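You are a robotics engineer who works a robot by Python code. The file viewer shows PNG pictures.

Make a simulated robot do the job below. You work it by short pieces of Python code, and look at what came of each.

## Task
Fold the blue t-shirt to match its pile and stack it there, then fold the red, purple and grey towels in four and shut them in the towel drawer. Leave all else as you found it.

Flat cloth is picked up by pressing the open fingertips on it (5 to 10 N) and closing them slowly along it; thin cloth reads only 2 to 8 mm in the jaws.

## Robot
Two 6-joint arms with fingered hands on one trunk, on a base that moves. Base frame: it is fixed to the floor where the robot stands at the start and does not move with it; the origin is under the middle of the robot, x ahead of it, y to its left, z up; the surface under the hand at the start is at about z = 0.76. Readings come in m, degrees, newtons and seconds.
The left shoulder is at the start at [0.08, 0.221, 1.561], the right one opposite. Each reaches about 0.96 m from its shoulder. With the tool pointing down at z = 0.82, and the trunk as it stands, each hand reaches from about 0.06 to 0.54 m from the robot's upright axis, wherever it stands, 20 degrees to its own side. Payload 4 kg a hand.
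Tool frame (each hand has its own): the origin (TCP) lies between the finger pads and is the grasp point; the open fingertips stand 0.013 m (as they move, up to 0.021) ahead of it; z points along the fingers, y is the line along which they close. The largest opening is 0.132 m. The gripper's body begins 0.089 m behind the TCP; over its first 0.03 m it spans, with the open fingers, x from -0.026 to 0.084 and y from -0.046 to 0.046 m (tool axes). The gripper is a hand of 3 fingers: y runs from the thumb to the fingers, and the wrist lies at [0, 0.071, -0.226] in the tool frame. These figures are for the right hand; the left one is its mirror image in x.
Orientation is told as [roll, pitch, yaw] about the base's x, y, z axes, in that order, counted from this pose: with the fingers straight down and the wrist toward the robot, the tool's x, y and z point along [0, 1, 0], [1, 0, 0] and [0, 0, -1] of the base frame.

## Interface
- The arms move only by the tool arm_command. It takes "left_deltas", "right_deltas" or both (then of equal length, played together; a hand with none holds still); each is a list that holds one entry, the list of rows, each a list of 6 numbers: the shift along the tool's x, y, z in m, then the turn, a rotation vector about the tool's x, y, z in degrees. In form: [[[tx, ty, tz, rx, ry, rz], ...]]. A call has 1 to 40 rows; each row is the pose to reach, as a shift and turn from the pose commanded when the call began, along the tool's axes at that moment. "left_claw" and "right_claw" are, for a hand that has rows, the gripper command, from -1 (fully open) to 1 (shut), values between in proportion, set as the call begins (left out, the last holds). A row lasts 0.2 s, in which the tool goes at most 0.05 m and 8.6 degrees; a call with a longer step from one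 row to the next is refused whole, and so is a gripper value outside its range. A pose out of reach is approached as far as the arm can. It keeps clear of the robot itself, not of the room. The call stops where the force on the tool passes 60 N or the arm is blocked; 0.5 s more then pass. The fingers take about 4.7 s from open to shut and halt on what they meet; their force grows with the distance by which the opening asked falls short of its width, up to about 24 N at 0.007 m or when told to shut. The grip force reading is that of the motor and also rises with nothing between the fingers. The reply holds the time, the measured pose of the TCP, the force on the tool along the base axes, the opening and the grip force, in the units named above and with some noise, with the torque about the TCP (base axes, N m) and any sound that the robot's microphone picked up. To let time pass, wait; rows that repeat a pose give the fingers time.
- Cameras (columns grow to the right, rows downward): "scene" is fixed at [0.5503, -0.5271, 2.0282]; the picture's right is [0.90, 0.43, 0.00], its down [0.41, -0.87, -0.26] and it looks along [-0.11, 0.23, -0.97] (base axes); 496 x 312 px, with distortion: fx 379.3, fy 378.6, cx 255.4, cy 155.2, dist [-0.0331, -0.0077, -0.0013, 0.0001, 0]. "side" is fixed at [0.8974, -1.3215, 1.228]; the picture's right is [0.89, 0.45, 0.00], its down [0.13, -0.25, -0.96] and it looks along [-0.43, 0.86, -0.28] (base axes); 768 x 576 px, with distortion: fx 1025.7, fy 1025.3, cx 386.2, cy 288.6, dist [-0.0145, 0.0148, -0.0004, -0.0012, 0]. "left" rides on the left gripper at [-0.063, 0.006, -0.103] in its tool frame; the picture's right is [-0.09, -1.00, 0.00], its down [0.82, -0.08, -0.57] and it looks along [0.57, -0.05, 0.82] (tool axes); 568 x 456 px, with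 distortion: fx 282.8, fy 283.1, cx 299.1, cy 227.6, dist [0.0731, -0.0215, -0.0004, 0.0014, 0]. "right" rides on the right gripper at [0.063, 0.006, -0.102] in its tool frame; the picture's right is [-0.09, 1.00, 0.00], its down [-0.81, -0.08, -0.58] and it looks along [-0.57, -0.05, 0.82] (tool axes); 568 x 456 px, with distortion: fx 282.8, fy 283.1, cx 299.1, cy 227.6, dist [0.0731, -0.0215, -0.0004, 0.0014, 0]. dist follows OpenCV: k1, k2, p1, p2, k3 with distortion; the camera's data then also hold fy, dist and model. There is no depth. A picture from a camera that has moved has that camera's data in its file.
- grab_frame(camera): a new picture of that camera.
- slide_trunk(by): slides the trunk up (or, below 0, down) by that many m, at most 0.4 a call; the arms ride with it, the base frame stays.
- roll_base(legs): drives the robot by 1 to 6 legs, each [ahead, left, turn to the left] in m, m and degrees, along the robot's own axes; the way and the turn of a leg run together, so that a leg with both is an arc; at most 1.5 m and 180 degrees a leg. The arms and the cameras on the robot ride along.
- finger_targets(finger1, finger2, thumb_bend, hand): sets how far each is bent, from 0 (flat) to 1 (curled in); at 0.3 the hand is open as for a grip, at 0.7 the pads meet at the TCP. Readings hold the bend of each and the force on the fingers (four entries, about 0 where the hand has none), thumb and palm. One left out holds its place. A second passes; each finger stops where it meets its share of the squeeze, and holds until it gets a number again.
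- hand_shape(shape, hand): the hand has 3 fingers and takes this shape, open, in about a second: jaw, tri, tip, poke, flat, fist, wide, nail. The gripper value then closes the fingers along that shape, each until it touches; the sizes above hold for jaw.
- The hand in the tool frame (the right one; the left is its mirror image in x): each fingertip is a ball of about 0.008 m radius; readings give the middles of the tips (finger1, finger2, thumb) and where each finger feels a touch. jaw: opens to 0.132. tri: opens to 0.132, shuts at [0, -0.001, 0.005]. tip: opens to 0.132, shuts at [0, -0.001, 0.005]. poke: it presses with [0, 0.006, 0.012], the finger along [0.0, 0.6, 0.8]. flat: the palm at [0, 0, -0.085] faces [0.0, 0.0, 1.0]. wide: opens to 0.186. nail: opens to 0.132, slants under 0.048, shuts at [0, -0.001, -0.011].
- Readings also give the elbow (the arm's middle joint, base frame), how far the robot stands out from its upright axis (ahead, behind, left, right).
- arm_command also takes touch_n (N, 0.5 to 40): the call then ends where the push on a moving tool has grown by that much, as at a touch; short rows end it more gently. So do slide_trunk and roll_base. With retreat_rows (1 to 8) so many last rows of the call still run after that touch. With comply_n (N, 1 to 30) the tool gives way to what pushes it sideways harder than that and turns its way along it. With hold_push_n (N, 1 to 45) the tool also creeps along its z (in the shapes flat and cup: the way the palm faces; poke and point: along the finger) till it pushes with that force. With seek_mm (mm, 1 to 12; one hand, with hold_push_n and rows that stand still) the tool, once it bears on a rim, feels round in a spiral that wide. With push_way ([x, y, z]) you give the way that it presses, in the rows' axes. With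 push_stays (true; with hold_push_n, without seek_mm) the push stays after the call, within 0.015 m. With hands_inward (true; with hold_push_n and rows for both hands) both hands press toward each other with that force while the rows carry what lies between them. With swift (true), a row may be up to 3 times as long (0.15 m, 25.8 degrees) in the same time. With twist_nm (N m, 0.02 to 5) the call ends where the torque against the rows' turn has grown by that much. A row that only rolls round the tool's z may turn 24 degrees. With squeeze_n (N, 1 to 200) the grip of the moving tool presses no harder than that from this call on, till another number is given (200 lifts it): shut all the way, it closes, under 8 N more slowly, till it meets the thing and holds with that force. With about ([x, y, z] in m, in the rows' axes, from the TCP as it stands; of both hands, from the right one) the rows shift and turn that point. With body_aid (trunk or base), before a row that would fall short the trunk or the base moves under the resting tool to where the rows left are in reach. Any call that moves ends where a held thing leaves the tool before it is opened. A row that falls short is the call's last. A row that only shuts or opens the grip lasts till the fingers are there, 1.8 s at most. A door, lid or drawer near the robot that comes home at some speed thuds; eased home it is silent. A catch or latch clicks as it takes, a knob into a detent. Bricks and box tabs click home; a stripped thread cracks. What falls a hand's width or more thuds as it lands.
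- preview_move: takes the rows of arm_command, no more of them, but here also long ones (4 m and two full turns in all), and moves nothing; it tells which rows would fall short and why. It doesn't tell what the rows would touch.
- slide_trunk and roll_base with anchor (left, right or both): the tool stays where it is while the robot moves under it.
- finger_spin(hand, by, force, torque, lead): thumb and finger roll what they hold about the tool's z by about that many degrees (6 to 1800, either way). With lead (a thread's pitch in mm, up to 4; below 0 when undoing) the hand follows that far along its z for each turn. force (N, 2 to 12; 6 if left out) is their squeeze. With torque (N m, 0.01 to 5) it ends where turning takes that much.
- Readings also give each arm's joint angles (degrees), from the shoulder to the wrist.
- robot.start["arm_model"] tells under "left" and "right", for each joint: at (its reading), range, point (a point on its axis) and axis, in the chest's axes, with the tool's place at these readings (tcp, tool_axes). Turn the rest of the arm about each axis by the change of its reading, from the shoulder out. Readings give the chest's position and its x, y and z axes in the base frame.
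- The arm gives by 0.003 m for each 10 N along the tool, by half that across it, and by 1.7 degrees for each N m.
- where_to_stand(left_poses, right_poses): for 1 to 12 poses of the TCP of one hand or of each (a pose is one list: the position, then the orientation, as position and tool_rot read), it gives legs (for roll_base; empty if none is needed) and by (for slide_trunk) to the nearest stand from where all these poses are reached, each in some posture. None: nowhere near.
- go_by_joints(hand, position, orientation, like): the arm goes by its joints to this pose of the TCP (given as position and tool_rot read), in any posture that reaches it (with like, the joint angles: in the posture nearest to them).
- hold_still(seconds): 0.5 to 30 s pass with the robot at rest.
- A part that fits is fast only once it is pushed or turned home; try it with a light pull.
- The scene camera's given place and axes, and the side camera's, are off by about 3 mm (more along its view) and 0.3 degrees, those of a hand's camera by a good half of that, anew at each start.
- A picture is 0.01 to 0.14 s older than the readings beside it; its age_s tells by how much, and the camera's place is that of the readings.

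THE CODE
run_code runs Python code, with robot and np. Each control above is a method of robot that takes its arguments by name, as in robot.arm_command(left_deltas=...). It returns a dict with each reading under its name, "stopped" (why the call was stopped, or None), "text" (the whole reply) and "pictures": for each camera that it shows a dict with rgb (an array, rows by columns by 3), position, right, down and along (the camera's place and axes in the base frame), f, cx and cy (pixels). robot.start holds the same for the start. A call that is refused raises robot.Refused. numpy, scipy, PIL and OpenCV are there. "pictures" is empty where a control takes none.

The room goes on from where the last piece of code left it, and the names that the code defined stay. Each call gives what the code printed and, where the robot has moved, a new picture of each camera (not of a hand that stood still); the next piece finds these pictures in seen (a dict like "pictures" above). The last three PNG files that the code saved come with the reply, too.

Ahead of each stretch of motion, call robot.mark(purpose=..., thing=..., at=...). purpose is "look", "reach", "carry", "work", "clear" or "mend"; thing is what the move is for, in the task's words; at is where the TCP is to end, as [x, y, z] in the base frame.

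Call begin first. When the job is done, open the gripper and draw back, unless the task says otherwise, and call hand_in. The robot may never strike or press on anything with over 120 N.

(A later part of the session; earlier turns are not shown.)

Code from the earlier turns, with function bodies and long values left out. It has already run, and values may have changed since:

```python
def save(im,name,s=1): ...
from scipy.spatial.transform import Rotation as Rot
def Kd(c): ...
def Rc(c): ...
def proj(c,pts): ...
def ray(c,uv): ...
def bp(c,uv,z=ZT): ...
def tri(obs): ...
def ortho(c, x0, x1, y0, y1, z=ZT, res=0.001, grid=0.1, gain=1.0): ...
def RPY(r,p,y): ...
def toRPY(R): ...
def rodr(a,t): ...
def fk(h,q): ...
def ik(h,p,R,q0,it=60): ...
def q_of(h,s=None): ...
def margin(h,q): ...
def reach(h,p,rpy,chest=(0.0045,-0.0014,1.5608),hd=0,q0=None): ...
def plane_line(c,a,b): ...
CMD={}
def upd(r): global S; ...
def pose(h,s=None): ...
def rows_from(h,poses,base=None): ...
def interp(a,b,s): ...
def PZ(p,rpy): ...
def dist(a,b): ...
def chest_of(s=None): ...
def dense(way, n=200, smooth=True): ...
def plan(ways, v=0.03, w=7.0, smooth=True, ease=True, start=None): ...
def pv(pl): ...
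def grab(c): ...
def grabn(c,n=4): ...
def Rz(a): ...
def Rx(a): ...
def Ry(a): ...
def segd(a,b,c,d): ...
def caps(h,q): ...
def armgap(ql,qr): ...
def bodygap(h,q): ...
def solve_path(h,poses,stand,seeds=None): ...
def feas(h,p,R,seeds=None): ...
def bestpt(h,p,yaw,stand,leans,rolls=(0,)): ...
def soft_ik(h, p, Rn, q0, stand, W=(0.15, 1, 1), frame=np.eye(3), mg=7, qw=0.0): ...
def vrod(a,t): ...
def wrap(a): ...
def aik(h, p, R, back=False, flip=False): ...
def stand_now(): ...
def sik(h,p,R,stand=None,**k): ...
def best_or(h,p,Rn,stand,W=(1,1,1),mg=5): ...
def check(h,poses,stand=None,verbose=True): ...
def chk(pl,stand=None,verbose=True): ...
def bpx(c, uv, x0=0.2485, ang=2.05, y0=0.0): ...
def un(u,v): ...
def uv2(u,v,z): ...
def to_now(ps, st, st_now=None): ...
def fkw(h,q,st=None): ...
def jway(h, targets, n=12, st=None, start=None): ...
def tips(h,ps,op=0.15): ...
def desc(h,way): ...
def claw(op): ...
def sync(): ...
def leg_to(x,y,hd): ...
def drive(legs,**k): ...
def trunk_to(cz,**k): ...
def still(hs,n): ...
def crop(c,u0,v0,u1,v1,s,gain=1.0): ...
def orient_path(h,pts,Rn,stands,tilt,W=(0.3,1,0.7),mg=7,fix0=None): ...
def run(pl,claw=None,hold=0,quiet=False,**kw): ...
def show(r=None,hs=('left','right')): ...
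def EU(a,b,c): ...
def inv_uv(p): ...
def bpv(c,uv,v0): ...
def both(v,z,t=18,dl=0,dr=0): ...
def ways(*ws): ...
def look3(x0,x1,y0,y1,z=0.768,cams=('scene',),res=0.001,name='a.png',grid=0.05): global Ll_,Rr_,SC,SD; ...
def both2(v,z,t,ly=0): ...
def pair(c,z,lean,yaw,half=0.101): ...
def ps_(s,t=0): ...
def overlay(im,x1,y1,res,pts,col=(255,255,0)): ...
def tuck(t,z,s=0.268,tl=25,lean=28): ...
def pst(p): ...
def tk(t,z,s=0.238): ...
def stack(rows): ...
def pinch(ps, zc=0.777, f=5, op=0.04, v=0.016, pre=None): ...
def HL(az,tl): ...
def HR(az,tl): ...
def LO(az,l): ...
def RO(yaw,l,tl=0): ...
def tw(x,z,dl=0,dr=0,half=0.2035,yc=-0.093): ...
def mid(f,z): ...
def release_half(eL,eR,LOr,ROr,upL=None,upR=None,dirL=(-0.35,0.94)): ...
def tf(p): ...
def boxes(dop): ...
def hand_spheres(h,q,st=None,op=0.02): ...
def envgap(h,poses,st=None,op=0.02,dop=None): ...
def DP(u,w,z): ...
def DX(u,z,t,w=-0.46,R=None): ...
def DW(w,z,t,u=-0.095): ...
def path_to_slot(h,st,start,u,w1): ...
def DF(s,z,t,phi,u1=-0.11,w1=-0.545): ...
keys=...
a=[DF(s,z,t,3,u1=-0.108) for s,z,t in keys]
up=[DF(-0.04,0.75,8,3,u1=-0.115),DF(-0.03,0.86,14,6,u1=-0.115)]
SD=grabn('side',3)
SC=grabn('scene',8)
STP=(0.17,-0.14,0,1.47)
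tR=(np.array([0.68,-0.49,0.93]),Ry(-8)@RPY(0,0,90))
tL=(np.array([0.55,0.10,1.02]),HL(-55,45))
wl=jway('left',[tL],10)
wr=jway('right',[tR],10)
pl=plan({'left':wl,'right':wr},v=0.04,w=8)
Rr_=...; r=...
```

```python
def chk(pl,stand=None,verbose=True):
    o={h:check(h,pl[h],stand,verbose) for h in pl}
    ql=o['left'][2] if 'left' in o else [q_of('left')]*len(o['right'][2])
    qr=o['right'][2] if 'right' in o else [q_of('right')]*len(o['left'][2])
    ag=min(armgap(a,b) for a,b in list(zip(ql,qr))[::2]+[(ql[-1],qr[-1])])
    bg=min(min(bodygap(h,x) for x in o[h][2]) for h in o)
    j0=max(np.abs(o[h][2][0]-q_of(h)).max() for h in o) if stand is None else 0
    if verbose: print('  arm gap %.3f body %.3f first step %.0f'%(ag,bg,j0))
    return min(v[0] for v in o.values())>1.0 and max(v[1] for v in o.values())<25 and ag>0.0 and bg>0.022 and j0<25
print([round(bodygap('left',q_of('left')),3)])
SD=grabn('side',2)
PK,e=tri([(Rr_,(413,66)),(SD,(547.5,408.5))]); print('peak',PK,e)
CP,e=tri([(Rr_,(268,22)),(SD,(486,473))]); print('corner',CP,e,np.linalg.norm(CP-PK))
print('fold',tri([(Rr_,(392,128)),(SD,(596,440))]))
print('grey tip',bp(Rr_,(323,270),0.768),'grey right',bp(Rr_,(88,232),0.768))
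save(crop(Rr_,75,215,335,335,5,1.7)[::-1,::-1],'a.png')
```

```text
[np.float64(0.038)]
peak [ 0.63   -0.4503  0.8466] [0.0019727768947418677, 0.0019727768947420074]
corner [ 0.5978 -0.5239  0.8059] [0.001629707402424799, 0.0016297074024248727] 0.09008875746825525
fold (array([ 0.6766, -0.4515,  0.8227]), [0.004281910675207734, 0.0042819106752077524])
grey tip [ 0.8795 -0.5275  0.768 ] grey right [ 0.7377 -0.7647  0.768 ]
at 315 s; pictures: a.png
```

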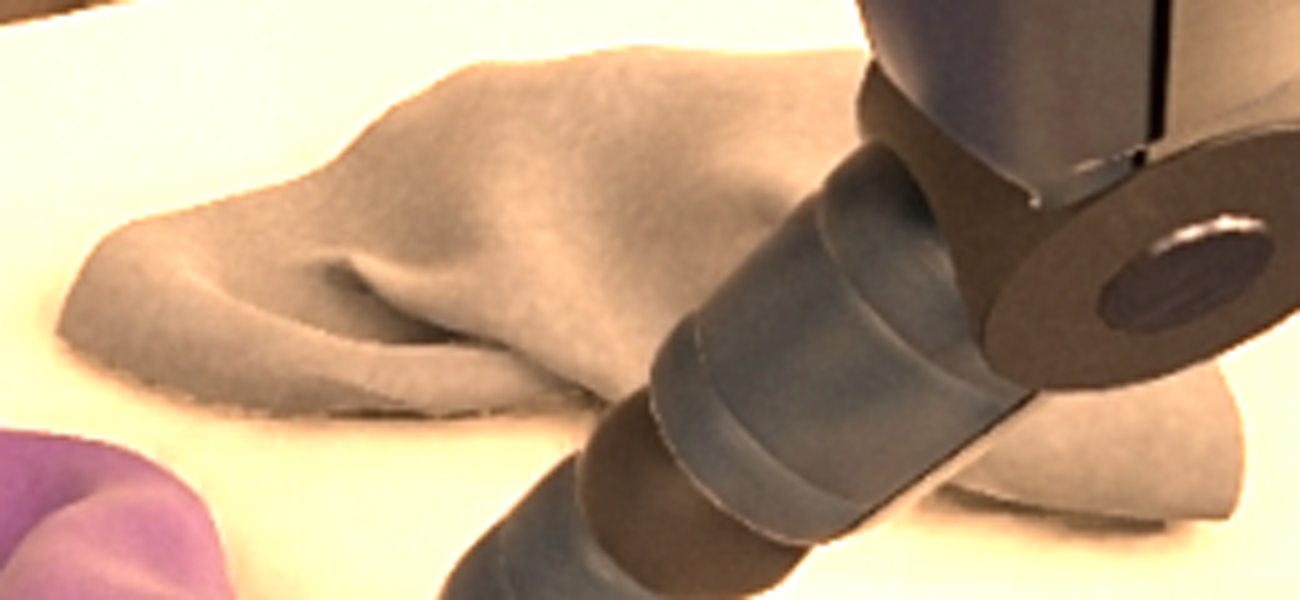

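```python
Rg=Rx(-20)@RPY(0,0,88); gp=np.array([0.647,-0.457,0.827])-0.005*Rg[:,2]
robot.mark(purpose='reach',thing='purple towel',at=gp.tolist())
pl=plan({'right':[(gp-0.055*Rg[:,2],Rg),(gp,Rg)]},v=0.02,w=6)
if chk(pl):
    r=run(pl,quiet=True); a=grab('right')['rgb']
    r=run(still(['right'],9),claw={'right':1})
    save(np.hstack([a,grab('right')['rgb']]),'a.png')
```

```text
right margin 15.0 (row 5/10) jump 5.1 body 0.16 worst q [  -8.    4.   89.  -58. -100.  -86.] end [ -6.   5.  78. -59. -93. -79.]
  arm gap 0.249 body 0.158 first step 2
t 321.5 stopped  base [0.1673, -0.141, 0.3] cz 1.4691
  right [0.6471, -0.4545, 0.8321] [-0.8, 19.8, 87.7] F [-0.3, -1.4, 0.7] T [0.23, -0.04, 0.04] open 0.0 gf 24.1 q [-6, 4, 79, -59, -94, -79]
at 322 s; pictures: scene, right, side, a.png
```

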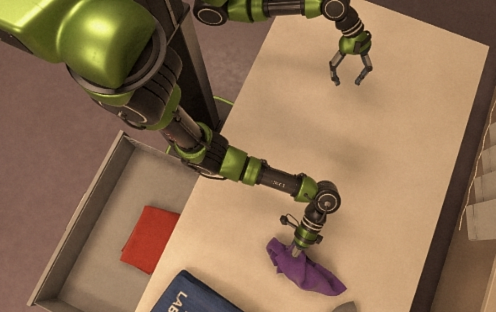

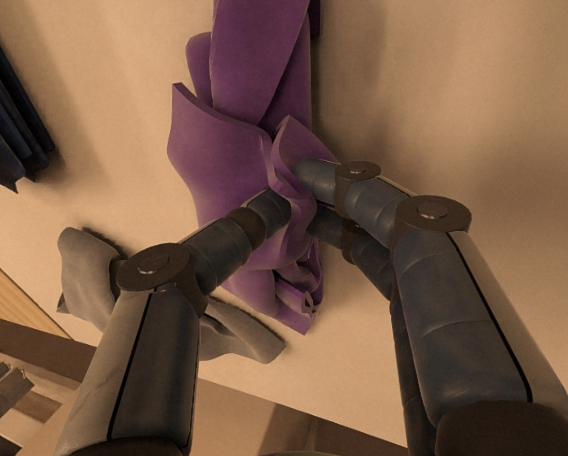

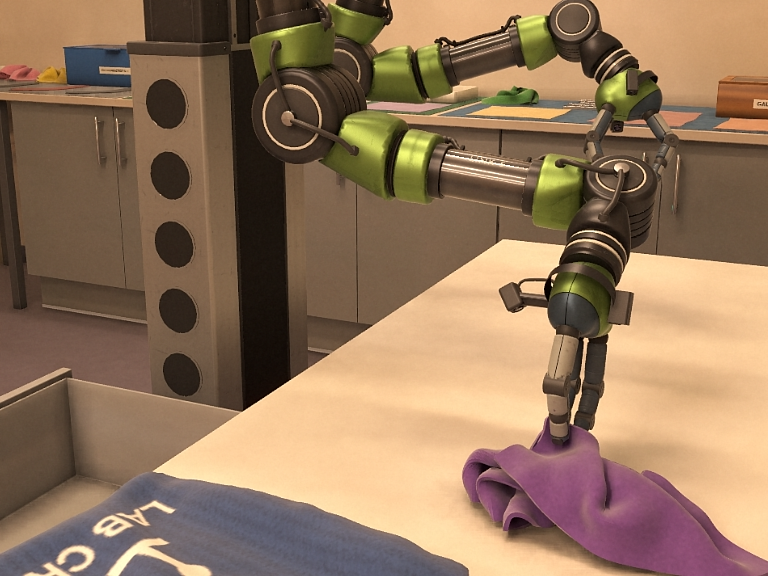

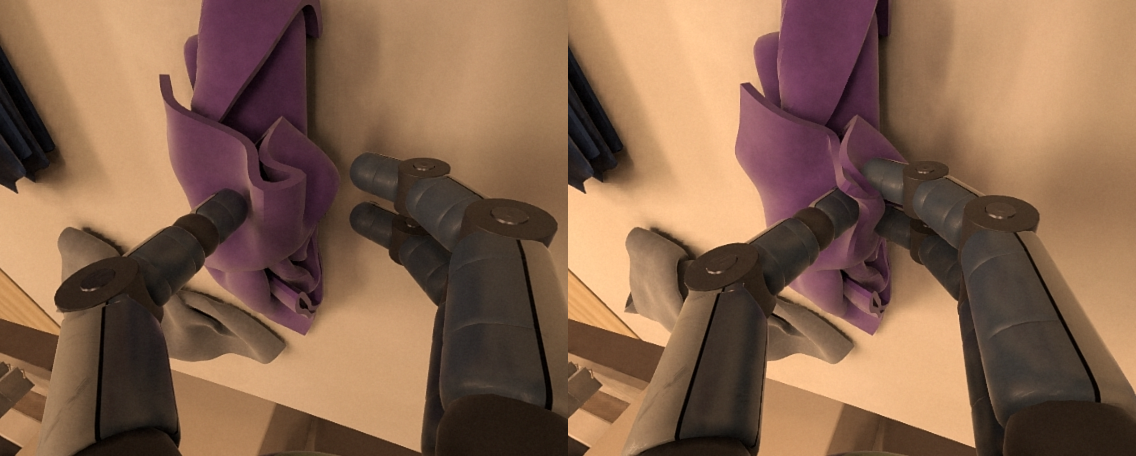

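```python
import inspect, time
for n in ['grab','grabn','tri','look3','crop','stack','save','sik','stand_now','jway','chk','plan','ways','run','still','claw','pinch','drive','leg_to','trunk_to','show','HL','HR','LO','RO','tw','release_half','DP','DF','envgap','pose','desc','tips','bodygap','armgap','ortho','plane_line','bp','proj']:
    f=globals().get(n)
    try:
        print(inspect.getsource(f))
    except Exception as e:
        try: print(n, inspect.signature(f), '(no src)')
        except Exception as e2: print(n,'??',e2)
```

```text
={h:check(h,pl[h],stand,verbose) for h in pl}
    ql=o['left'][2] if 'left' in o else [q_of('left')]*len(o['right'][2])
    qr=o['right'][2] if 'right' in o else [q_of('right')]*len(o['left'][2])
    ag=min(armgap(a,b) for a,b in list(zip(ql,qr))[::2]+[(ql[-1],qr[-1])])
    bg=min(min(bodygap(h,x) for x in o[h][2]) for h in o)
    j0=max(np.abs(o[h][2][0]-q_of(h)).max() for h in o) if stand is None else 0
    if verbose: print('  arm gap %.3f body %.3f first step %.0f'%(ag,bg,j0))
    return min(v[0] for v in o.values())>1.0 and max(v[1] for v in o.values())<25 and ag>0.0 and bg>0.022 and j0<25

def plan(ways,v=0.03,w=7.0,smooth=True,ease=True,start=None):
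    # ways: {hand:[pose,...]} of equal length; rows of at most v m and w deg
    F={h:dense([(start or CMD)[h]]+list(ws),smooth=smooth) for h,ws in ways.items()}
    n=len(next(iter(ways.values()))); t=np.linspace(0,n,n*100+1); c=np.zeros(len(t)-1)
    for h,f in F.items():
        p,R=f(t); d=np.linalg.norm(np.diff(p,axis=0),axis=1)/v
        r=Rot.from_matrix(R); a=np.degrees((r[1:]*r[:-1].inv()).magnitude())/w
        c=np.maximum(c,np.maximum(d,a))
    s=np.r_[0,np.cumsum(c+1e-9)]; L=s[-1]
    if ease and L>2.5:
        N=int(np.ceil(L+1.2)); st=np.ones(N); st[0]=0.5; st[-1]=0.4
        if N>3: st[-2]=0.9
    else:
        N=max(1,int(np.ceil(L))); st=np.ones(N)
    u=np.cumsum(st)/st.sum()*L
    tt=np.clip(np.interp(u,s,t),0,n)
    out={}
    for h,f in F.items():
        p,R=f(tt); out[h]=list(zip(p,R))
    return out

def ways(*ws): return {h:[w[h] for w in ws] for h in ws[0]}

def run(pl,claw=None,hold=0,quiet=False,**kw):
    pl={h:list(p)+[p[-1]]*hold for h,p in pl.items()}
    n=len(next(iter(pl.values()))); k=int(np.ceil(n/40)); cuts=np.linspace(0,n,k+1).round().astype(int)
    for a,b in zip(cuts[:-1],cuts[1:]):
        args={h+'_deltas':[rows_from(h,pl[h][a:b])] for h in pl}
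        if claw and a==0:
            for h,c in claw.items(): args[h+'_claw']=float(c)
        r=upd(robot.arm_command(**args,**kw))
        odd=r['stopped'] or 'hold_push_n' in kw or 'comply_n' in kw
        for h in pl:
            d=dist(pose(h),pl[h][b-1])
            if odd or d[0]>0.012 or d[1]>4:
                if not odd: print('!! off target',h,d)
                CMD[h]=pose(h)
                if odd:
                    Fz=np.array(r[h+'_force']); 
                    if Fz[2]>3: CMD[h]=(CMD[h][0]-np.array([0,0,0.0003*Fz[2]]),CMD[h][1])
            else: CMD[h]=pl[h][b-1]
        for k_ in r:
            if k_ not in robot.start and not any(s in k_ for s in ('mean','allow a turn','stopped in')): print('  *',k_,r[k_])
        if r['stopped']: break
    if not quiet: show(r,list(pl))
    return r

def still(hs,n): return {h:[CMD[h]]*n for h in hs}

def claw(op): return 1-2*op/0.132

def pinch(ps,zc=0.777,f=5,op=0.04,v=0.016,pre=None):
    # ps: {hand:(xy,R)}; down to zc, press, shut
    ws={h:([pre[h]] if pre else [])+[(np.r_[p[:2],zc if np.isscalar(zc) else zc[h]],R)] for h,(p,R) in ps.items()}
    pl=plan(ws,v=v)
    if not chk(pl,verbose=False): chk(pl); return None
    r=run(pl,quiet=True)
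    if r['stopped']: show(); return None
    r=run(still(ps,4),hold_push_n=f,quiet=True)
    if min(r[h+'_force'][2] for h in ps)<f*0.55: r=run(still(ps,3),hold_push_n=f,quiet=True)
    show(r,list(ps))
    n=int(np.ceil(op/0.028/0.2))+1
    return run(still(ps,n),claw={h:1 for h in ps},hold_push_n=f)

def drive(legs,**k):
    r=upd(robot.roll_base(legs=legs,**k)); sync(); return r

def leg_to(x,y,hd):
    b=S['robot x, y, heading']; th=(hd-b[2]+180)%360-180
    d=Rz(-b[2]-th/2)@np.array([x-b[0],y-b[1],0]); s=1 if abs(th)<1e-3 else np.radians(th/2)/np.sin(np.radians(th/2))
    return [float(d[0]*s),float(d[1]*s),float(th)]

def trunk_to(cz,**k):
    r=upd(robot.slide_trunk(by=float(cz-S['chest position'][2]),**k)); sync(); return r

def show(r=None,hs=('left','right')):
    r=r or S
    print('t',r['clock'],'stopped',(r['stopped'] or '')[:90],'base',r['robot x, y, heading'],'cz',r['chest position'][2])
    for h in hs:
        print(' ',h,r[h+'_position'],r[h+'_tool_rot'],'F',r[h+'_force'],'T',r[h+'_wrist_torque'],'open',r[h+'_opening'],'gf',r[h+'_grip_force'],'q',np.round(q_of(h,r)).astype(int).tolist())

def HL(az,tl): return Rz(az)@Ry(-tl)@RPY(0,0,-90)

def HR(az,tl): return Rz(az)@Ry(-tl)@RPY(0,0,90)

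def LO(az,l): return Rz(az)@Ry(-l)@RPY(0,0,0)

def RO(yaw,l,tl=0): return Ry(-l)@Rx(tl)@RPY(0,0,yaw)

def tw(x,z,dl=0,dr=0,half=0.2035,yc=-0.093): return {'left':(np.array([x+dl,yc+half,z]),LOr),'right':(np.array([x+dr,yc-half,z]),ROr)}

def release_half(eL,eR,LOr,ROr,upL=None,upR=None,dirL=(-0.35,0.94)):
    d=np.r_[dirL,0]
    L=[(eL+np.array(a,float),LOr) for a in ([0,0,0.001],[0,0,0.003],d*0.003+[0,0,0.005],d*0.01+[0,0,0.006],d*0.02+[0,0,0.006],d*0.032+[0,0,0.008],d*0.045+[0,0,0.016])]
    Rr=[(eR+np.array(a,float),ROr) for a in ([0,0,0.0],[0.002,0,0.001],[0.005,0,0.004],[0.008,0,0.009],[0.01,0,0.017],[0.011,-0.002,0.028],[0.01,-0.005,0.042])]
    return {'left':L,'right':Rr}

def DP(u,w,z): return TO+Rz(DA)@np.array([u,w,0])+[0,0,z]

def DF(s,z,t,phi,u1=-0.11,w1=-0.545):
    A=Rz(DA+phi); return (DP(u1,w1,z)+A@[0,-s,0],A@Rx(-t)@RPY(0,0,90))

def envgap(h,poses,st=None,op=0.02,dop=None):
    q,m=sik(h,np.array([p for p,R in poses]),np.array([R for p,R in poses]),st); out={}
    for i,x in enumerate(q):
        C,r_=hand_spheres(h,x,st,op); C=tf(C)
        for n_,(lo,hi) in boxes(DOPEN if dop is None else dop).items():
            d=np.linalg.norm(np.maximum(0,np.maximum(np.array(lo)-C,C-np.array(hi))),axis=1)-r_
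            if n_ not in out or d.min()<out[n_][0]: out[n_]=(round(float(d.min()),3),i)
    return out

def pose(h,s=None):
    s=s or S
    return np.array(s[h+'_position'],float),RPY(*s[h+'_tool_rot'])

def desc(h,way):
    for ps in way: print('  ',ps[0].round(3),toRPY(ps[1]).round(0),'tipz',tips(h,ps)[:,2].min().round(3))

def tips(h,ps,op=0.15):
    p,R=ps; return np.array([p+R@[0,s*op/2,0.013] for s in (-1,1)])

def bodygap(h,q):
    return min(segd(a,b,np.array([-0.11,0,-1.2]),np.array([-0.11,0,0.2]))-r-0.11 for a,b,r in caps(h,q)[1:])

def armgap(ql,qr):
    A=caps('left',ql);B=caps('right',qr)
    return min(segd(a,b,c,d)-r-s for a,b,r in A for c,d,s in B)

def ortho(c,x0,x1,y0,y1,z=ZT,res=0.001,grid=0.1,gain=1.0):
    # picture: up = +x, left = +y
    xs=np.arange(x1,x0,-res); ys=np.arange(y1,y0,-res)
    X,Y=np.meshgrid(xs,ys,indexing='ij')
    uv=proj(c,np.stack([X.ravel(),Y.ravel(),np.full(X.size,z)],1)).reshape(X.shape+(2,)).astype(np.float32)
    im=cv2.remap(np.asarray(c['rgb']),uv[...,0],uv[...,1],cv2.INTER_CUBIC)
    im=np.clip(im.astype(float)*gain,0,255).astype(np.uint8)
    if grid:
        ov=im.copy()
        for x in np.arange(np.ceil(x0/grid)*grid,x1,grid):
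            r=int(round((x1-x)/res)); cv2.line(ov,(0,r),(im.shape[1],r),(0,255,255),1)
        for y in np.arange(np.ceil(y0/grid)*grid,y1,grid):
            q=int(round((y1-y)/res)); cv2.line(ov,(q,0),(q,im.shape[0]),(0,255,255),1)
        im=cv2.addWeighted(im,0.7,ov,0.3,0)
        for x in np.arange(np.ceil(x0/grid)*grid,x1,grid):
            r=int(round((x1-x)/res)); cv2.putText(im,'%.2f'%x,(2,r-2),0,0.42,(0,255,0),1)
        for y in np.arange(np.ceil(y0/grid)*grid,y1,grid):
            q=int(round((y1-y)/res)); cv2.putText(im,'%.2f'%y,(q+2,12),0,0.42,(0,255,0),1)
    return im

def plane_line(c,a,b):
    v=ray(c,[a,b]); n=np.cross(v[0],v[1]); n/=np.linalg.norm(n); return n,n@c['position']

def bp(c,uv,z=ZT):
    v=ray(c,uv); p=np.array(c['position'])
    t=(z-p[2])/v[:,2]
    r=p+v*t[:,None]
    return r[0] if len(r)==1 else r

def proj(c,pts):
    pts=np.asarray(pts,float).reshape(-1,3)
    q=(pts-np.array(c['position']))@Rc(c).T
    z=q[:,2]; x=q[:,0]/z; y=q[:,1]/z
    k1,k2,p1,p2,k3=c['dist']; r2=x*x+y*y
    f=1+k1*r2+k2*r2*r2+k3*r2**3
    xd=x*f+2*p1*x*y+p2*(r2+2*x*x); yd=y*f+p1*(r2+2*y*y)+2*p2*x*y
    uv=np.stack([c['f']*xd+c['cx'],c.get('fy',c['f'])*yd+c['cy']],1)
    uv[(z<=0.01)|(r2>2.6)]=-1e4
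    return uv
at 322 s; pictures: none, as the robot has not moved
```

```python
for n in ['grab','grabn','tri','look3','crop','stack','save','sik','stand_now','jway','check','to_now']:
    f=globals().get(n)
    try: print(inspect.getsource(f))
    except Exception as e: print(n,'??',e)
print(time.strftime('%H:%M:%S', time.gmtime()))
SC=grabn('scene',3); SD=grabn('side',3); Rr_=grab('right')
save(SC['rgb'],'a',2); save(SD['rgb'],'b',1.3); save(Rr_['rgb'],'c',1.5)
```

```text
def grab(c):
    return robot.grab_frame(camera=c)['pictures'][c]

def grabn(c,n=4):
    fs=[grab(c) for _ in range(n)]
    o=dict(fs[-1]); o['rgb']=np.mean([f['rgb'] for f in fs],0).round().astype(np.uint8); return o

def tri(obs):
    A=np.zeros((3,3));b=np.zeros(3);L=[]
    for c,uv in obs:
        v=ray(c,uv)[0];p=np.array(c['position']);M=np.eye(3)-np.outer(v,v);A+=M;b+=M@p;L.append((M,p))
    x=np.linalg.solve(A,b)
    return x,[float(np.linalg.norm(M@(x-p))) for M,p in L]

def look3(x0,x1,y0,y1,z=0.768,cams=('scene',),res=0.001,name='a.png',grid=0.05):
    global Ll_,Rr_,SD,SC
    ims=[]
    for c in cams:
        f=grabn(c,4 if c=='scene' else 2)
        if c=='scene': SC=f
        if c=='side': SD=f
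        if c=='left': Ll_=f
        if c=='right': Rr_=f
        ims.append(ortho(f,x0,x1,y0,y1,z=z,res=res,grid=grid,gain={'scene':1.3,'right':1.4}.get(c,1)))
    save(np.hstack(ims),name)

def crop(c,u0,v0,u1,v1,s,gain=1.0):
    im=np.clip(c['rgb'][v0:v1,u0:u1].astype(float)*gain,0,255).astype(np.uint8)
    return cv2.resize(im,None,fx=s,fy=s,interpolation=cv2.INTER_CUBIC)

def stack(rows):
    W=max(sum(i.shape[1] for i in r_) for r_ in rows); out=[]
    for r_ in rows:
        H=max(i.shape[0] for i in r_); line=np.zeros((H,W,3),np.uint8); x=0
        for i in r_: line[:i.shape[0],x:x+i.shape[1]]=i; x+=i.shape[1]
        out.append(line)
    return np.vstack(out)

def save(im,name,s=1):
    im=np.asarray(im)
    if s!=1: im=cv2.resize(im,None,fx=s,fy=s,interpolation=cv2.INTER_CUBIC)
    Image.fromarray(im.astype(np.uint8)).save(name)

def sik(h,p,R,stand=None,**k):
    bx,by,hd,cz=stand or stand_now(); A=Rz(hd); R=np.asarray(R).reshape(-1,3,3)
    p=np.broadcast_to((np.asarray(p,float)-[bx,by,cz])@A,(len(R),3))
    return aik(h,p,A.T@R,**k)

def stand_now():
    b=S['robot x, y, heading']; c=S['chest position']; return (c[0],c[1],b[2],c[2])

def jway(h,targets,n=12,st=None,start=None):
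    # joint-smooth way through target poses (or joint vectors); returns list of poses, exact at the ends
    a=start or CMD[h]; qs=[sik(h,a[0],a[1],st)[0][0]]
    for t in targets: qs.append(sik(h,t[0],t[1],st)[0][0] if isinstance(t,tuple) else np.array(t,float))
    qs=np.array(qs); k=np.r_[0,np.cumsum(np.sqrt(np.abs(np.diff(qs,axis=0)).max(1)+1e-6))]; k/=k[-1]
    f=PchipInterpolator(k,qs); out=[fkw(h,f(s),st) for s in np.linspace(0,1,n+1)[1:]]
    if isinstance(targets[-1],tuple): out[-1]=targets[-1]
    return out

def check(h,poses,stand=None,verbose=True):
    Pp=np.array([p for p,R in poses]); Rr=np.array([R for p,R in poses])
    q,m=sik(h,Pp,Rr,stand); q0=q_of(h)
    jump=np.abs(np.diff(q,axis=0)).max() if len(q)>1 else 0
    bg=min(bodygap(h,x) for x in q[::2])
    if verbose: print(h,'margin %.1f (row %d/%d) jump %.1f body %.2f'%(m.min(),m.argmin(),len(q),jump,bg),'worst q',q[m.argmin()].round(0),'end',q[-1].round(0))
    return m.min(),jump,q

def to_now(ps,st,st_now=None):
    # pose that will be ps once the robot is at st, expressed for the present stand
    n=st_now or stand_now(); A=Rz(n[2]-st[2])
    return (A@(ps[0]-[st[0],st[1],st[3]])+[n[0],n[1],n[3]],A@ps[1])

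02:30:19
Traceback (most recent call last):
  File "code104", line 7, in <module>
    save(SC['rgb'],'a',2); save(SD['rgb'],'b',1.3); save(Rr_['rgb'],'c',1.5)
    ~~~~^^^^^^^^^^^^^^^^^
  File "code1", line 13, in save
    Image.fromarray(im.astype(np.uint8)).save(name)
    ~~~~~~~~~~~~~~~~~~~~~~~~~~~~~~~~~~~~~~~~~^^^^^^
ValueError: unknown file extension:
at 325 s; pictures: none, as the robot has not moved
```

```python
save(SC['rgb'],'a.png',2); save(SD['rgb'],'b.png',1.3); save(Rr_['rgb'],'c.png',1.5); show()
```

```text
t 321.5 stopped  base [0.1673, -0.141, 0.3] cz 1.4691
  left [0.5757, 0.05, 0.9894] [36.2, -0.1, -158.2] F [1.6, -1.0, 0.6] T [0.15, 0.21, -0.08] open 0.0441 gf 0.0 q [17, -24, 130, 27, -62, -165]
  right [0.6471, -0.4545, 0.8321] [-0.8, 19.8, 87.7] F [-0.3, -1.4, 0.7] T [0.23, -0.04, 0.04] open 0.0 gf 24.1 q [-6, 4, 79, -59, -94, -79]
at 325 s; pictures: a.png, b.png, c.png
```

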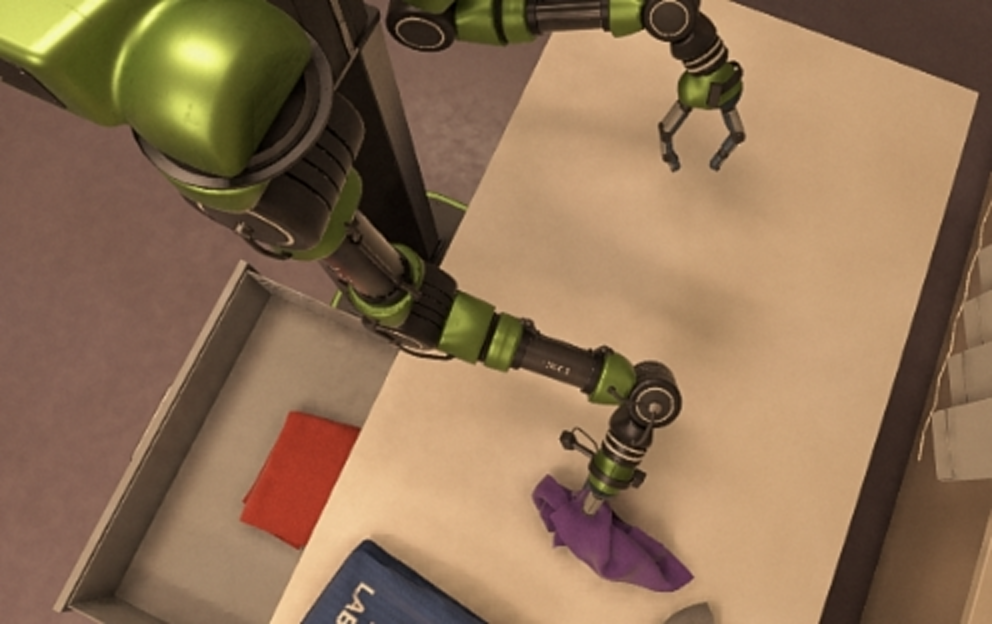

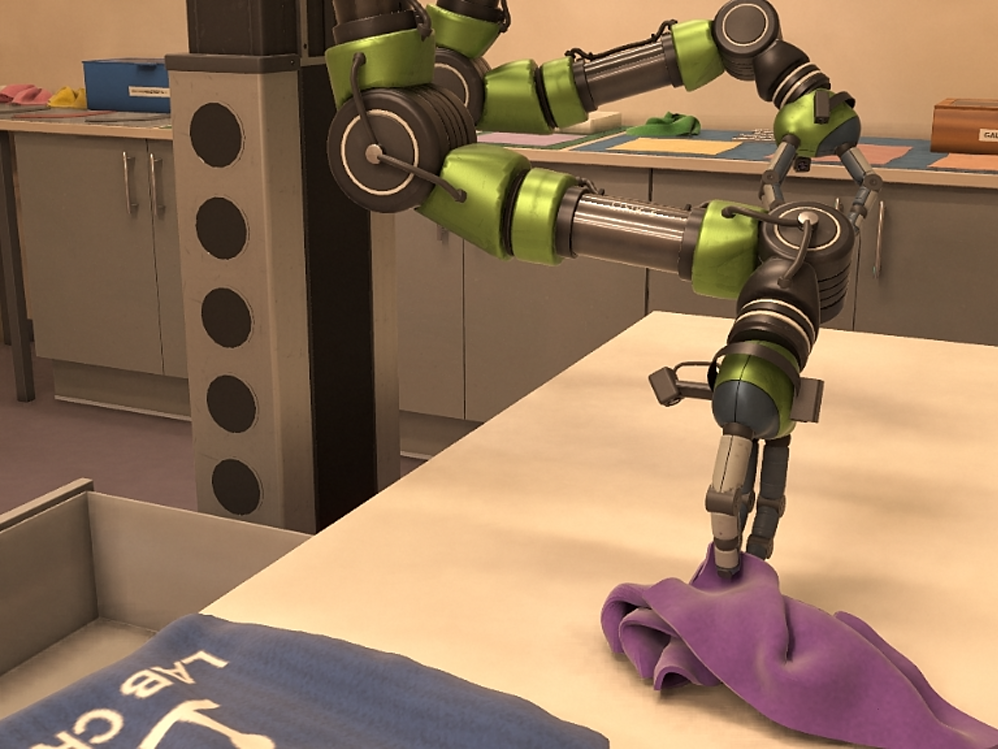

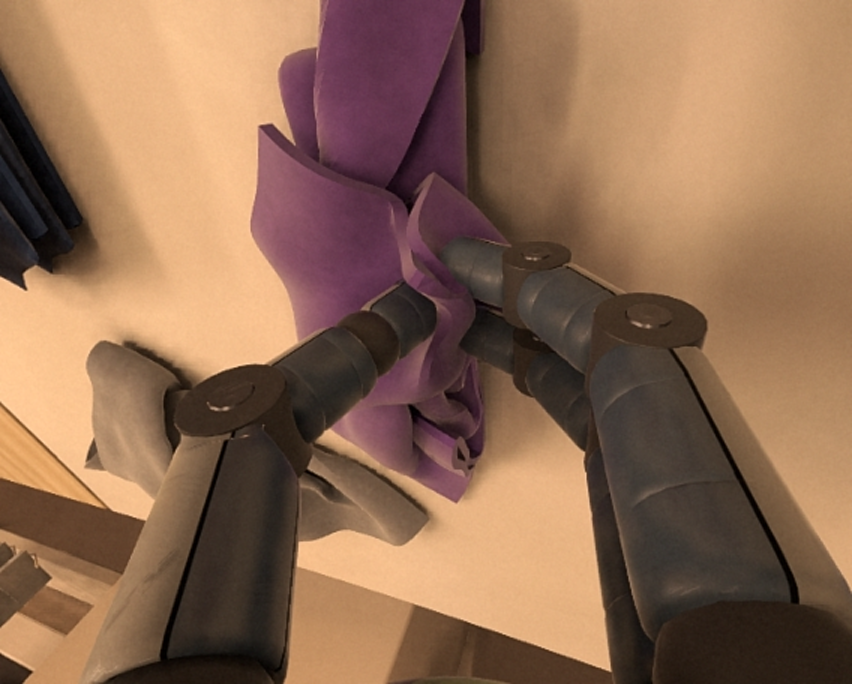

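```python
st=stand_now(); stW=(st[0],st[1],st[2],1.583)
res=[]
import itertools
c=[]
for x,y,z,yaw,azl,l in itertools.product([0.55,0.6,0.65,0.7],[-0.25,-0.18,-0.1],[1.05,1.12],[20,35,50,65],[0,30,60],[20,35,50]):
    R=Rz(azl)@Ry(-l)@RPY(0,0,yaw-azl); c.append((x,y,z,yaw,azl,l,R))
P=np.array([a[:3] for a in c]); RR=np.array([a[6] for a in c])
q,m=sik('right',P,RR,stW)
ok=np.where(m>8)[0]; print(len(ok))
for i in ok:
    R=RR[i]; f=R[:,0].copy(); f[2]=0; f/=np.linalg.norm(f); az=np.degrees(np.arctan2(-f[1],-f[0]))
    pl_=P[i]+0.05*f+[0,0,-0.035]
    ql,ml=sik('left',pl_,np.array([HL(az+d,t) for d in (-15,0,15) for t in (40,55)]),stW)
    res.append((min(m[i],np.sort(ml)[2]),m[i],ml.round(0),c[i][:6],round(az),i,ql[2]))
res.sort(key=lambda a:-a[0])
for r_ in res[:25]: print(round(r_[0]),round(r_[1]),r_[2],r_[3],r_[4],q[r_[5]].round(0),'body',round(bodygap('right',q[r_[5]]),2),round(bodygap('left',r_[6]),2),'gap',round(armgap(r_[6],q[r_[5]]),3))
```

```text
199
34 34 [50. 52. 44. 55. 29. 36.] (0.7, -0.25, 1.05, 65, 30, 50) -36 [-13.  -9. 110. -17. -81. -42.] body 0.12 0.12 gap -0.03
30 30 [44. 47. 46. 48. 34. 43.] (0.7, -0.18, 1.05, 65, 30, 50) -36 [-24.  -5. 107. -20. -85. -32.] body 0.12 0.13 gap -0.029
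30 30 [45. 48. 39. 49. 24. 30.] (0.65, -0.25, 1.05, 65, 30, 50) -36 [-16. -16. 117. -17. -81. -40.] body 0.1 0.12 gap -0.032
29 29 [39. 42. 41. 44. 29. 37.] (0.65, -0.18, 1.05, 65, 30, 50) -36 [-28. -12. 113. -21. -86. -28.] body 0.12 0.12 gap -0.031
28 28 [34. 39. 37. 41. 24. 29.] (0.6, -0.18, 1.05, 65, 30, 50) -36 [-34. -19. 119. -23. -87. -23.] body 0.12 0.12 gap -0.033
28 28 [44. 47. 45. 48. 36. 45.] (0.65, -0.25, 1.05, 50, 30, 50) -47 [-13. -14. 116.  -9. -87. -32.] body 0.1 0.12 gap 0.002
27 27 [50. 53. 51. 53. 41. 51.] (0.7, -0.25, 1.05, 50, 30, 50) -47 [-11.  -7. 110.  -8. -88. -34.] body 0.12 0.12 gap 0.001
27 27 [40. 44. 40. 43. 43. 46.] (0.7, -0.1, 1.05, 65, 30, 50) -36 [-35.   1. 100. -23. -88. -22.] body 0.13 0.12 gap -0.029
26 26 [45. 48. 44. 47. 47. 49.] (0.7, -0.18, 1.05, 50, 30, 50) -47 [-22.  -4. 107. -11. -89. -23.] body 0.13 0.12 gap 0.002
25 25 [34. 39. 35. 39. 37. 41.] (0.6, -0.18, 1.05, 50, 30, 50) -47 [-30. -18. 119. -13. -90. -15.] body 0.12 0.12 gap 0.002
25 25 [39. 43. 39. 43. 42. 45.] (0.65, -0.18, 1.05, 50, 30, 50) -47 [-25. -11. 113. -12. -90. -20.] body 0.12 0.12 gap 0.002
25 25 [41. 44. 33. 42. 18. 23.] (0.6, -0.25, 1.05, 65, 30, 50) -36 [-19. -24. 122. -19. -80. -36.] body 0.1 0.11 gap -0.035
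25 25 [39. 43. 41. 44. 31. 38.] (0.6, -0.25, 1.05, 50, 30, 50) -47 [-15. -22. 122.  -9. -86. -29.] body 0.1 0.12 gap 0.002
25 25 [34. 39. 35. 39. 37. 41.] (0.65, -0.1, 1.05, 65, 30, 50) -36 [-40.  -5. 107. -24. -90. -17.] body 0.12 0.12 gap -0.029
24 24 [39. 43. 40. 43. 42. 45.] (0.6, -0.25, 1.05, 35, 30, 50) -57 [-11. -21. 122.   0. -91. -22.] body 0.09 0.12 gap 0.002
24 24 [31. 34. 33. 39. 17. 20.] (0.55, -0.18, 1.05, 65, 30, 50) -36 [-41. -25. 123. -24. -88. -15.] body 0.12 0.1 gap -0.035
24 24 [41. 26. 40. 44. 41. 44.] (0.7, -0.1, 1.05, 50, 30, 50) -47 [-33.   2. 100. -13. -91. -13.] body 0.13 0.11 gap 0.001
23 23 [35. 35. 34. 39. 35. 40.] (0.6, -0.18, 1.05, 35, 30, 50) -57 [-26. -17. 119.  -2. -92.  -7.] body 0.11 0.12 gap 0.002
23 23 [50. 52. 44. 55. 29. 37.] (0.7, -0.25, 1.05, 65, 0, 50) -36 [-30.  -6. 104. -45. -92. -23.] body 0.12 0.12 gap -0.086
23 23 [30. 33. 31. 35. 30. 36.] (0.55, -0.18, 1.05, 50, 30, 50) -47 [-37. -24. 124. -14. -89.  -9.] body 0.12 0.12 gap 0.002
23 23 [27. 27. 29. 33. 14. 15.] (0.55, -0.1, 1.05, 65, 60, 50) -27 [-32. -16. 118.   2. -92. -31.] body 0.12 0.11 gap 0.001
23 23 [32.  3. 30. 34. 31. 34.] (0.55, -0.18, 1.05, 20, 30, 50) -66 [-27. -24. 124.   7. -90.   5.] body 0.12 0.12 gap 0.002
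23 23 [30. 35. 30. 33. 32. 36.] (0.55, -0.18, 1.05, 35, 30, 50) -57 [-32. -24. 124.  -3. -90.  -2.] body 0.12 0.12 gap 0.002
23 23 [44. 48. 44. 47. 46. 49.] (0.65, -0.25, 1.05, 35, 30, 50) -57 [ -9. -13. 116.   1. -92. -24.] body 0.1 0.13 gap 0.002
23 23 [39. 43. 41. 44. 32. 40.] (0.7, -0.1, 1.05, 65, 60, 50) -27 [-21.   5.  97.   4. -92. -42.] body 0.15 0.12 gap 0.001
at 325 s; pictures: none, as the robot has not moved
```

```python
for l in (25,30,35,40):
  for z in (1.05,1.08,1.11):
    R=Rz(45)@Ry(-l)@RPY(0,0,0); q,m=sik('right',[0.65,-0.22,z],R,stW); print(l,z,m.round(0),q.round(0))
pR1=np.array([0.65,-0.22,1.08]); RR1=Rz(45)@Ry(-35)@RPY(0,0,0)
RL1=HL(-48,52); pL1=pR1+0.05*RR1[:,0]+[0,0,-0.035]-0.13*RL1[:,2]
print(pL1,sik('left',pL1,RL1,stW))
dz=np.array([0,0,1.583-st[3]])
start={h:(CMD[h][0]+dz,CMD[h][1]) for h in CMD}
mid=(np.array([0.648,-0.40,1.02]),Rot.from_matrix([start['right'][1],RR1]).mean([0.65,0.35]).as_matrix())
Lm=(0.6*start['left'][0]+0.4*pL1,Rot.from_matrix([start['left'][1],RL1]).mean([0.6,0.4]).as_matrix())
pl=plan({'right':[mid,(pR1,RR1)],'left':[Lm,(pL1,RL1)]},v=0.03,start=start)
print(len(pl['right']),chk(pl,stand=stW))
```

```text
25 1.05 [-6.] [[ -17.    4.  105.   -8. -121.  -32.]]
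25 1.08 [-11.] [[ -17.    5.  108.   -9. -126.  -32.]]
25 1.11 [-16.] [[ -17.    6.  112.   -9. -131.  -33.]]
30 1.05 [-2.] [[ -15.    1.  107.   -5. -117.  -32.]]
30 1.08 [-7.] [[ -15.    2.  111.   -6. -122.  -32.]]
30 1.11 [-12.] [[ -15.    4.  115.   -6. -127.  -33.]]
35 1.05 [3.] [[ -14.   -2.  109.   -3. -112.  -32.]]
35 1.08 [-2.] [[ -14.   -1.  113.   -3. -117.  -32.]]
35 1.11 [-7.] [[ -14.    1.  117.   -3. -122.  -33.]]
40 1.05 [8.] [[ -12.   -5.  111.    0. -107.  -33.]]
40 1.08 [3.] [[ -12.   -4.  115.    0. -112.  -33.]]
40 1.11 [-2.] [[ -12.   -2.  119.    0. -117.  -33.]]
[ 0.5461 -0.1085  1.125 ] (array([[-39.5368, -33.5631, 132.1649, -43.4841, -52.0876, -66.1247]]), array([14.8351]))
right margin -4.2 (row 8/12) jump 7.6 body 0.14 worst q [  -8.    1.  110.  -14. -119.  -50.] end [ -14.   -1.  113.   -3. -117.  -32.]
left margin 10.3 (row 0/12) jump 11.7 body 0.04 worst q [  15.  -24.  130.   25.  -60. -162.] end [-40. -34. 132. -43. -52. -66.]
  arm gap 0.062 body 0.038 first step 0
12 False
at 325 s; pictures: none, as the robot has not moved
```

```python
pR1=np.array([0.65,-0.23,1.05]); RR1=Rz(32)@Ry(-40)@RPY(0,0,22)
f=RR1[:,0].copy(); print(f.round(2),np.degrees(np.arctan2(f[1],f[0])))
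RL1=HL(-48,50); pL1=pR1+0.05*RR1[:,0]+[0,0,-0.04]-0.12*RL1[:,2]
mid=(np.array([0.648,-0.40,1.005]),Rot.from_matrix([start['right'][1],RR1]).mean([0.65,0.35]).as_matrix())
Lm=(0.6*start['left'][0]+0.4*pL1,Rot.from_matrix([start['left'][1],RL1]).mean([0.6,0.4]).as_matrix())
pl=plan({'right':[mid,(pR1,RR1)],'left':[Lm,(pL1,RL1)]},v=0.025,start=start)
ok=chk(pl,stand=stW); print(len(pl['right']),ok,pL1)
if ok:
    robot.mark(purpose='carry',thing='purple towel',at=pR1.tolist())
    r=trunk_to(1.583); show()
    pl=plan({'right':[mid,(pR1,RR1)],'left':[Lm,(pL1,RL1)]},v=0.025)
    if chk(pl): run(pl)
    SC=grabn('scene',3); SD=grabn('side',2); Rr_=grab('right'); Ll_=grab('left')
    save(SC['rgb'],'a.png',2); save(SD['rgb'],'b.png',1.3); save(np.hstack([Ll_['rgb'],Rr_['rgb']]),'c.png',1.4)
```

```text
[-0.73  0.63 -0.24] 139.1974032320213
right margin 9.8 (row 7/13) jump 6.6 body 0.12 worst q [  -8.   -4.  109.  -26. -105.  -58.] end [ -18.   -8.  114.  -13. -100.  -34.]
left margin 10.5 (row 0/13) jump 11.9 body 0.04 worst q [  14.  -24.  130.   25.  -59. -161.] end [-44. -30. 123. -48. -53. -59.]
  arm gap 0.049 body 0.039 first step 0
13 True [ 0.5518 -0.13    1.0751]
t 327.7 stopped  base [0.1673, -0.141, 0.3] cz 1.5833
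  left [0.576, 0.0498, 1.1028] [36.2, -0.1, -158.2] F [0.8, -0.4, 0.4] T [0.06, 0.1, -0.08] open 0.0441 gf 0.0 q [17, -24, 130, 27, -62, -165]
  right [0.6477, -0.4548, 0.9457] [-0.8, 19.8, 87.7] F [-0.2, -1.6, 0.0] T [0.23, -0.03, 0.01] open 0.0 gf 23.3 q [-6, 4, 79, -59, -94, -79]
right margin 9.9 (row 7/13) jump 6.6 body 0.12 worst q [  -8.   -4.  109.  -26. -105.  -58.] end [ -18.   -8.  114.  -13. -100.  -34.]
left margin 10.5 (row 0/13) jump 11.9 body 0.04 worst q [  14.  -25.  130.   25.  -59. -161.] end [-44. -30. 123. -48. -53. -59.]
  arm gap 0.049 body 0.039 first step 3
t 331.7 stopped  base [0.1673, -0.141, 0.3] cz 1.5833
  right [0.6495, -0.2295, 1.0504] [-17.3, -36.4, 59.9] F [1.0, 1.4, -1.0] T [-0.18, 0.1, -0.08] open 0.0 gf 24.2 q [-18, -8, 114, -13, -101, -34]
  left [0.5526, -0.1303, 1.0751] [50.1, 0.2, -137.9] F [0.7, -0.5, 0.8] T [0.07, 0.14, -0.05] open 0.0441 gf 0.0 q [-44, -30, 123, -49, -53, -58]
at 332 s; pictures: scene, right, left, side, a.png, b.png, c.png
```

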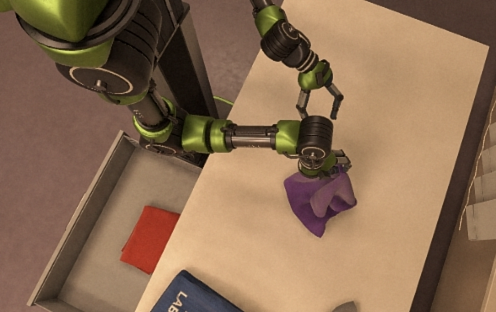

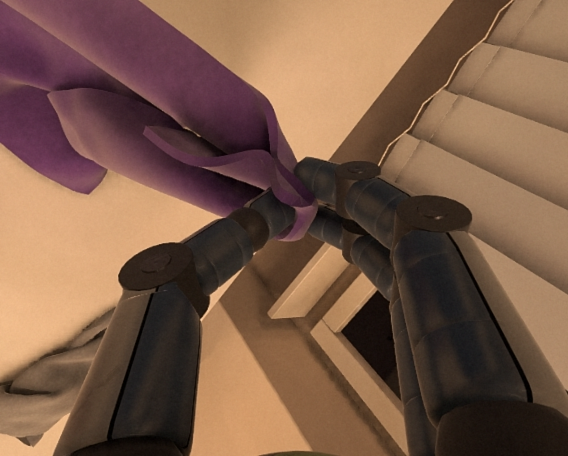

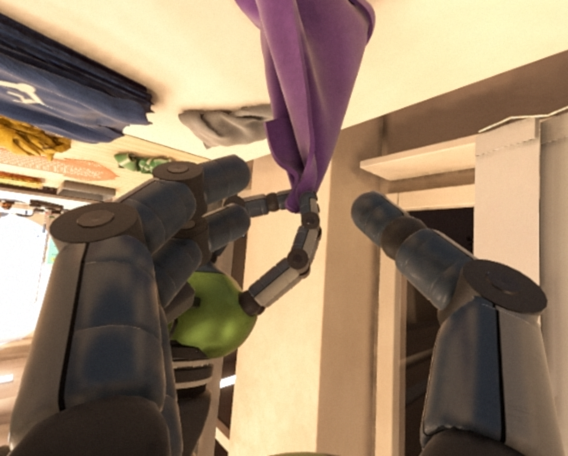

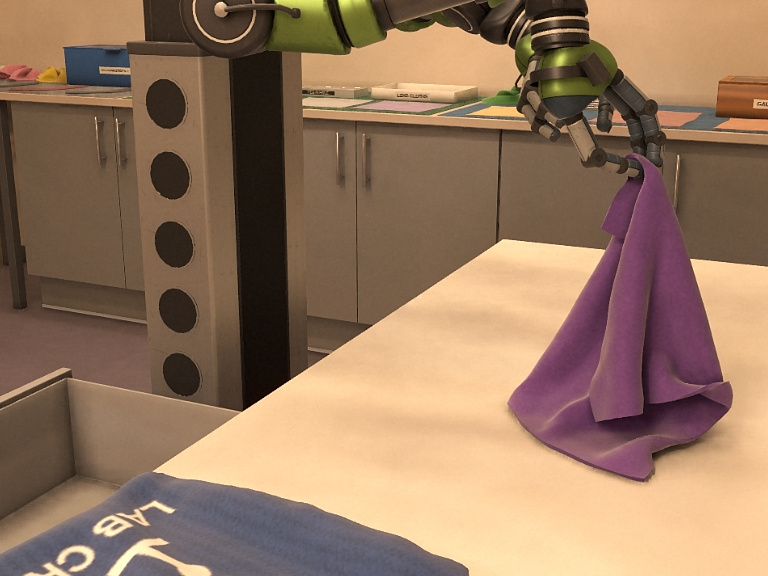

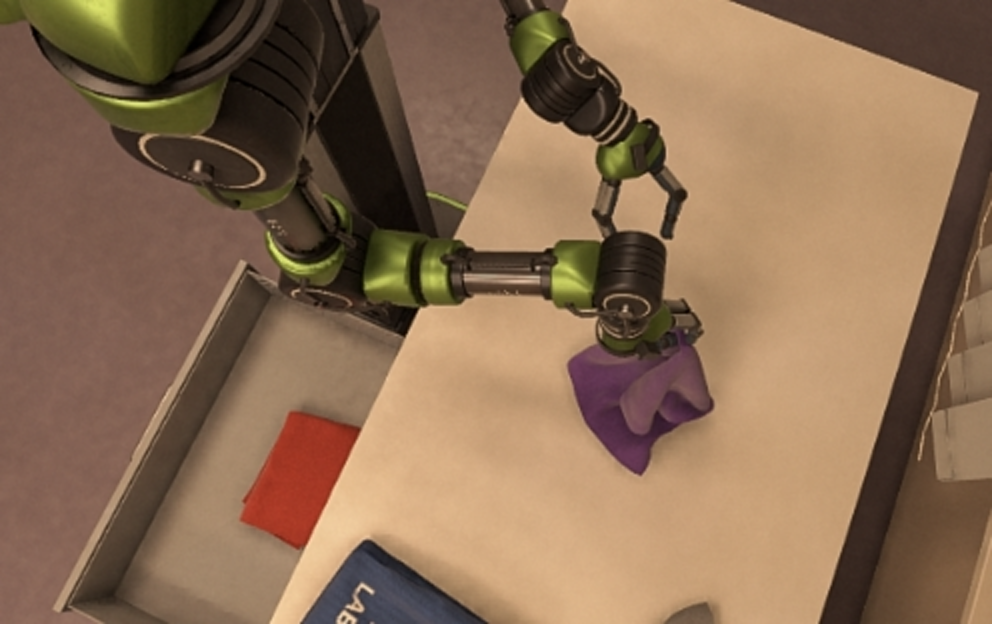

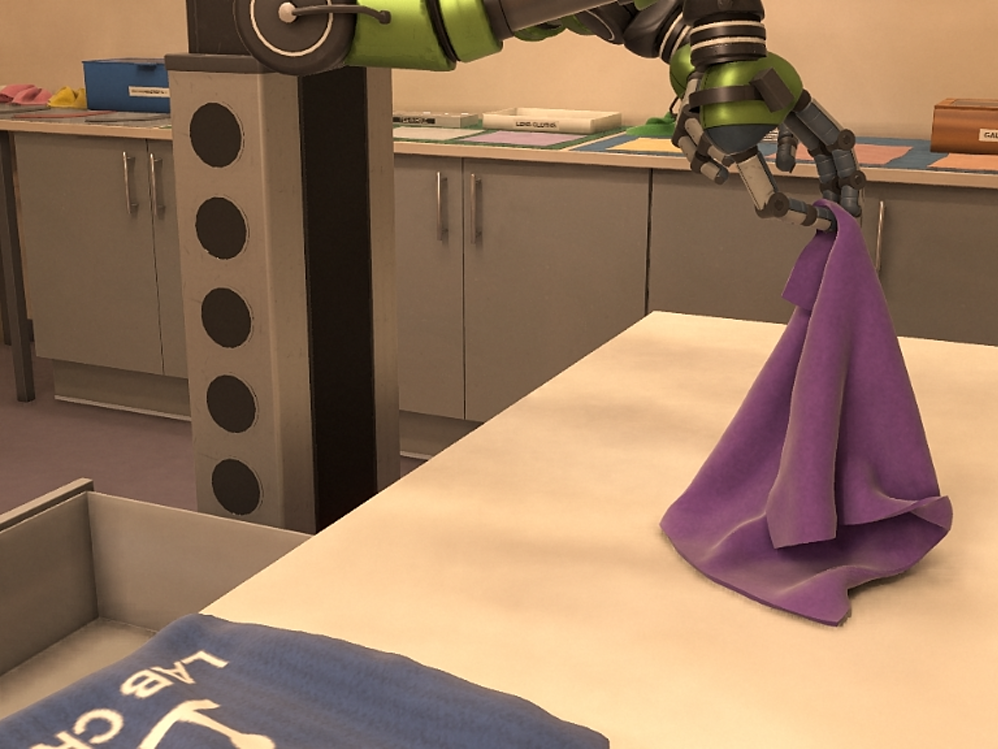

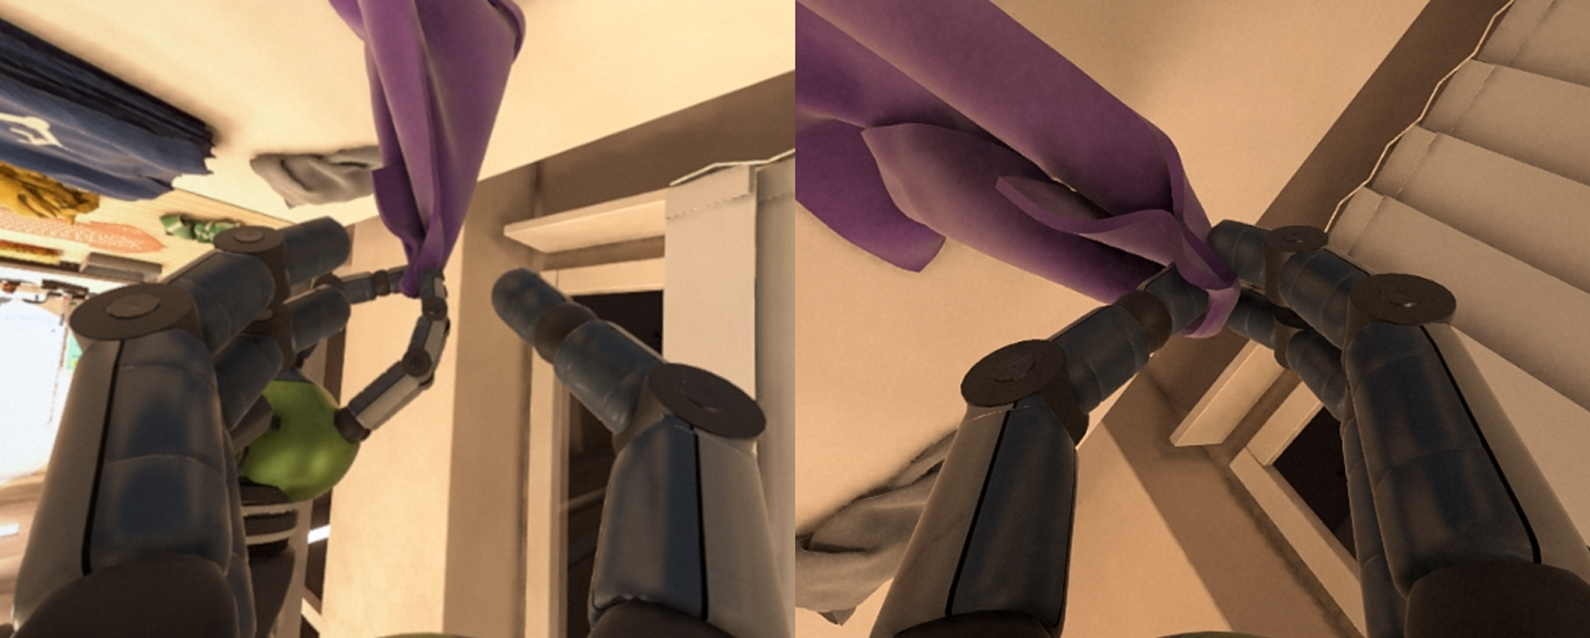

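```python
save(stack([[crop(SD,570,140,700,270,5,1.3),crop(Ll_,230,60,380,230,4,1.3)],[crop(Rr_,20,50,340,260,3,1.7)]]),'a.png')
save(crop(SD,490,330,750,500,4,1.3),'b.png')
print(tri([(SD,(602,228)),(Rr_,(143,127)),(Ll_,(266,122))]))
print(tri([(SD,(595,421)),(Rr_,(48,92))]))
```

```text
(array([ 0.6184, -0.2452,  0.9787]), [0.002300079024887981, 0.0028390071341558784, 0.0006243193750740051])
(array([ 0.6373, -0.2997,  0.7768]), [0.0026068302177523588, 0.00260683021775264])
at 332 s; pictures: a.png, b.png
```

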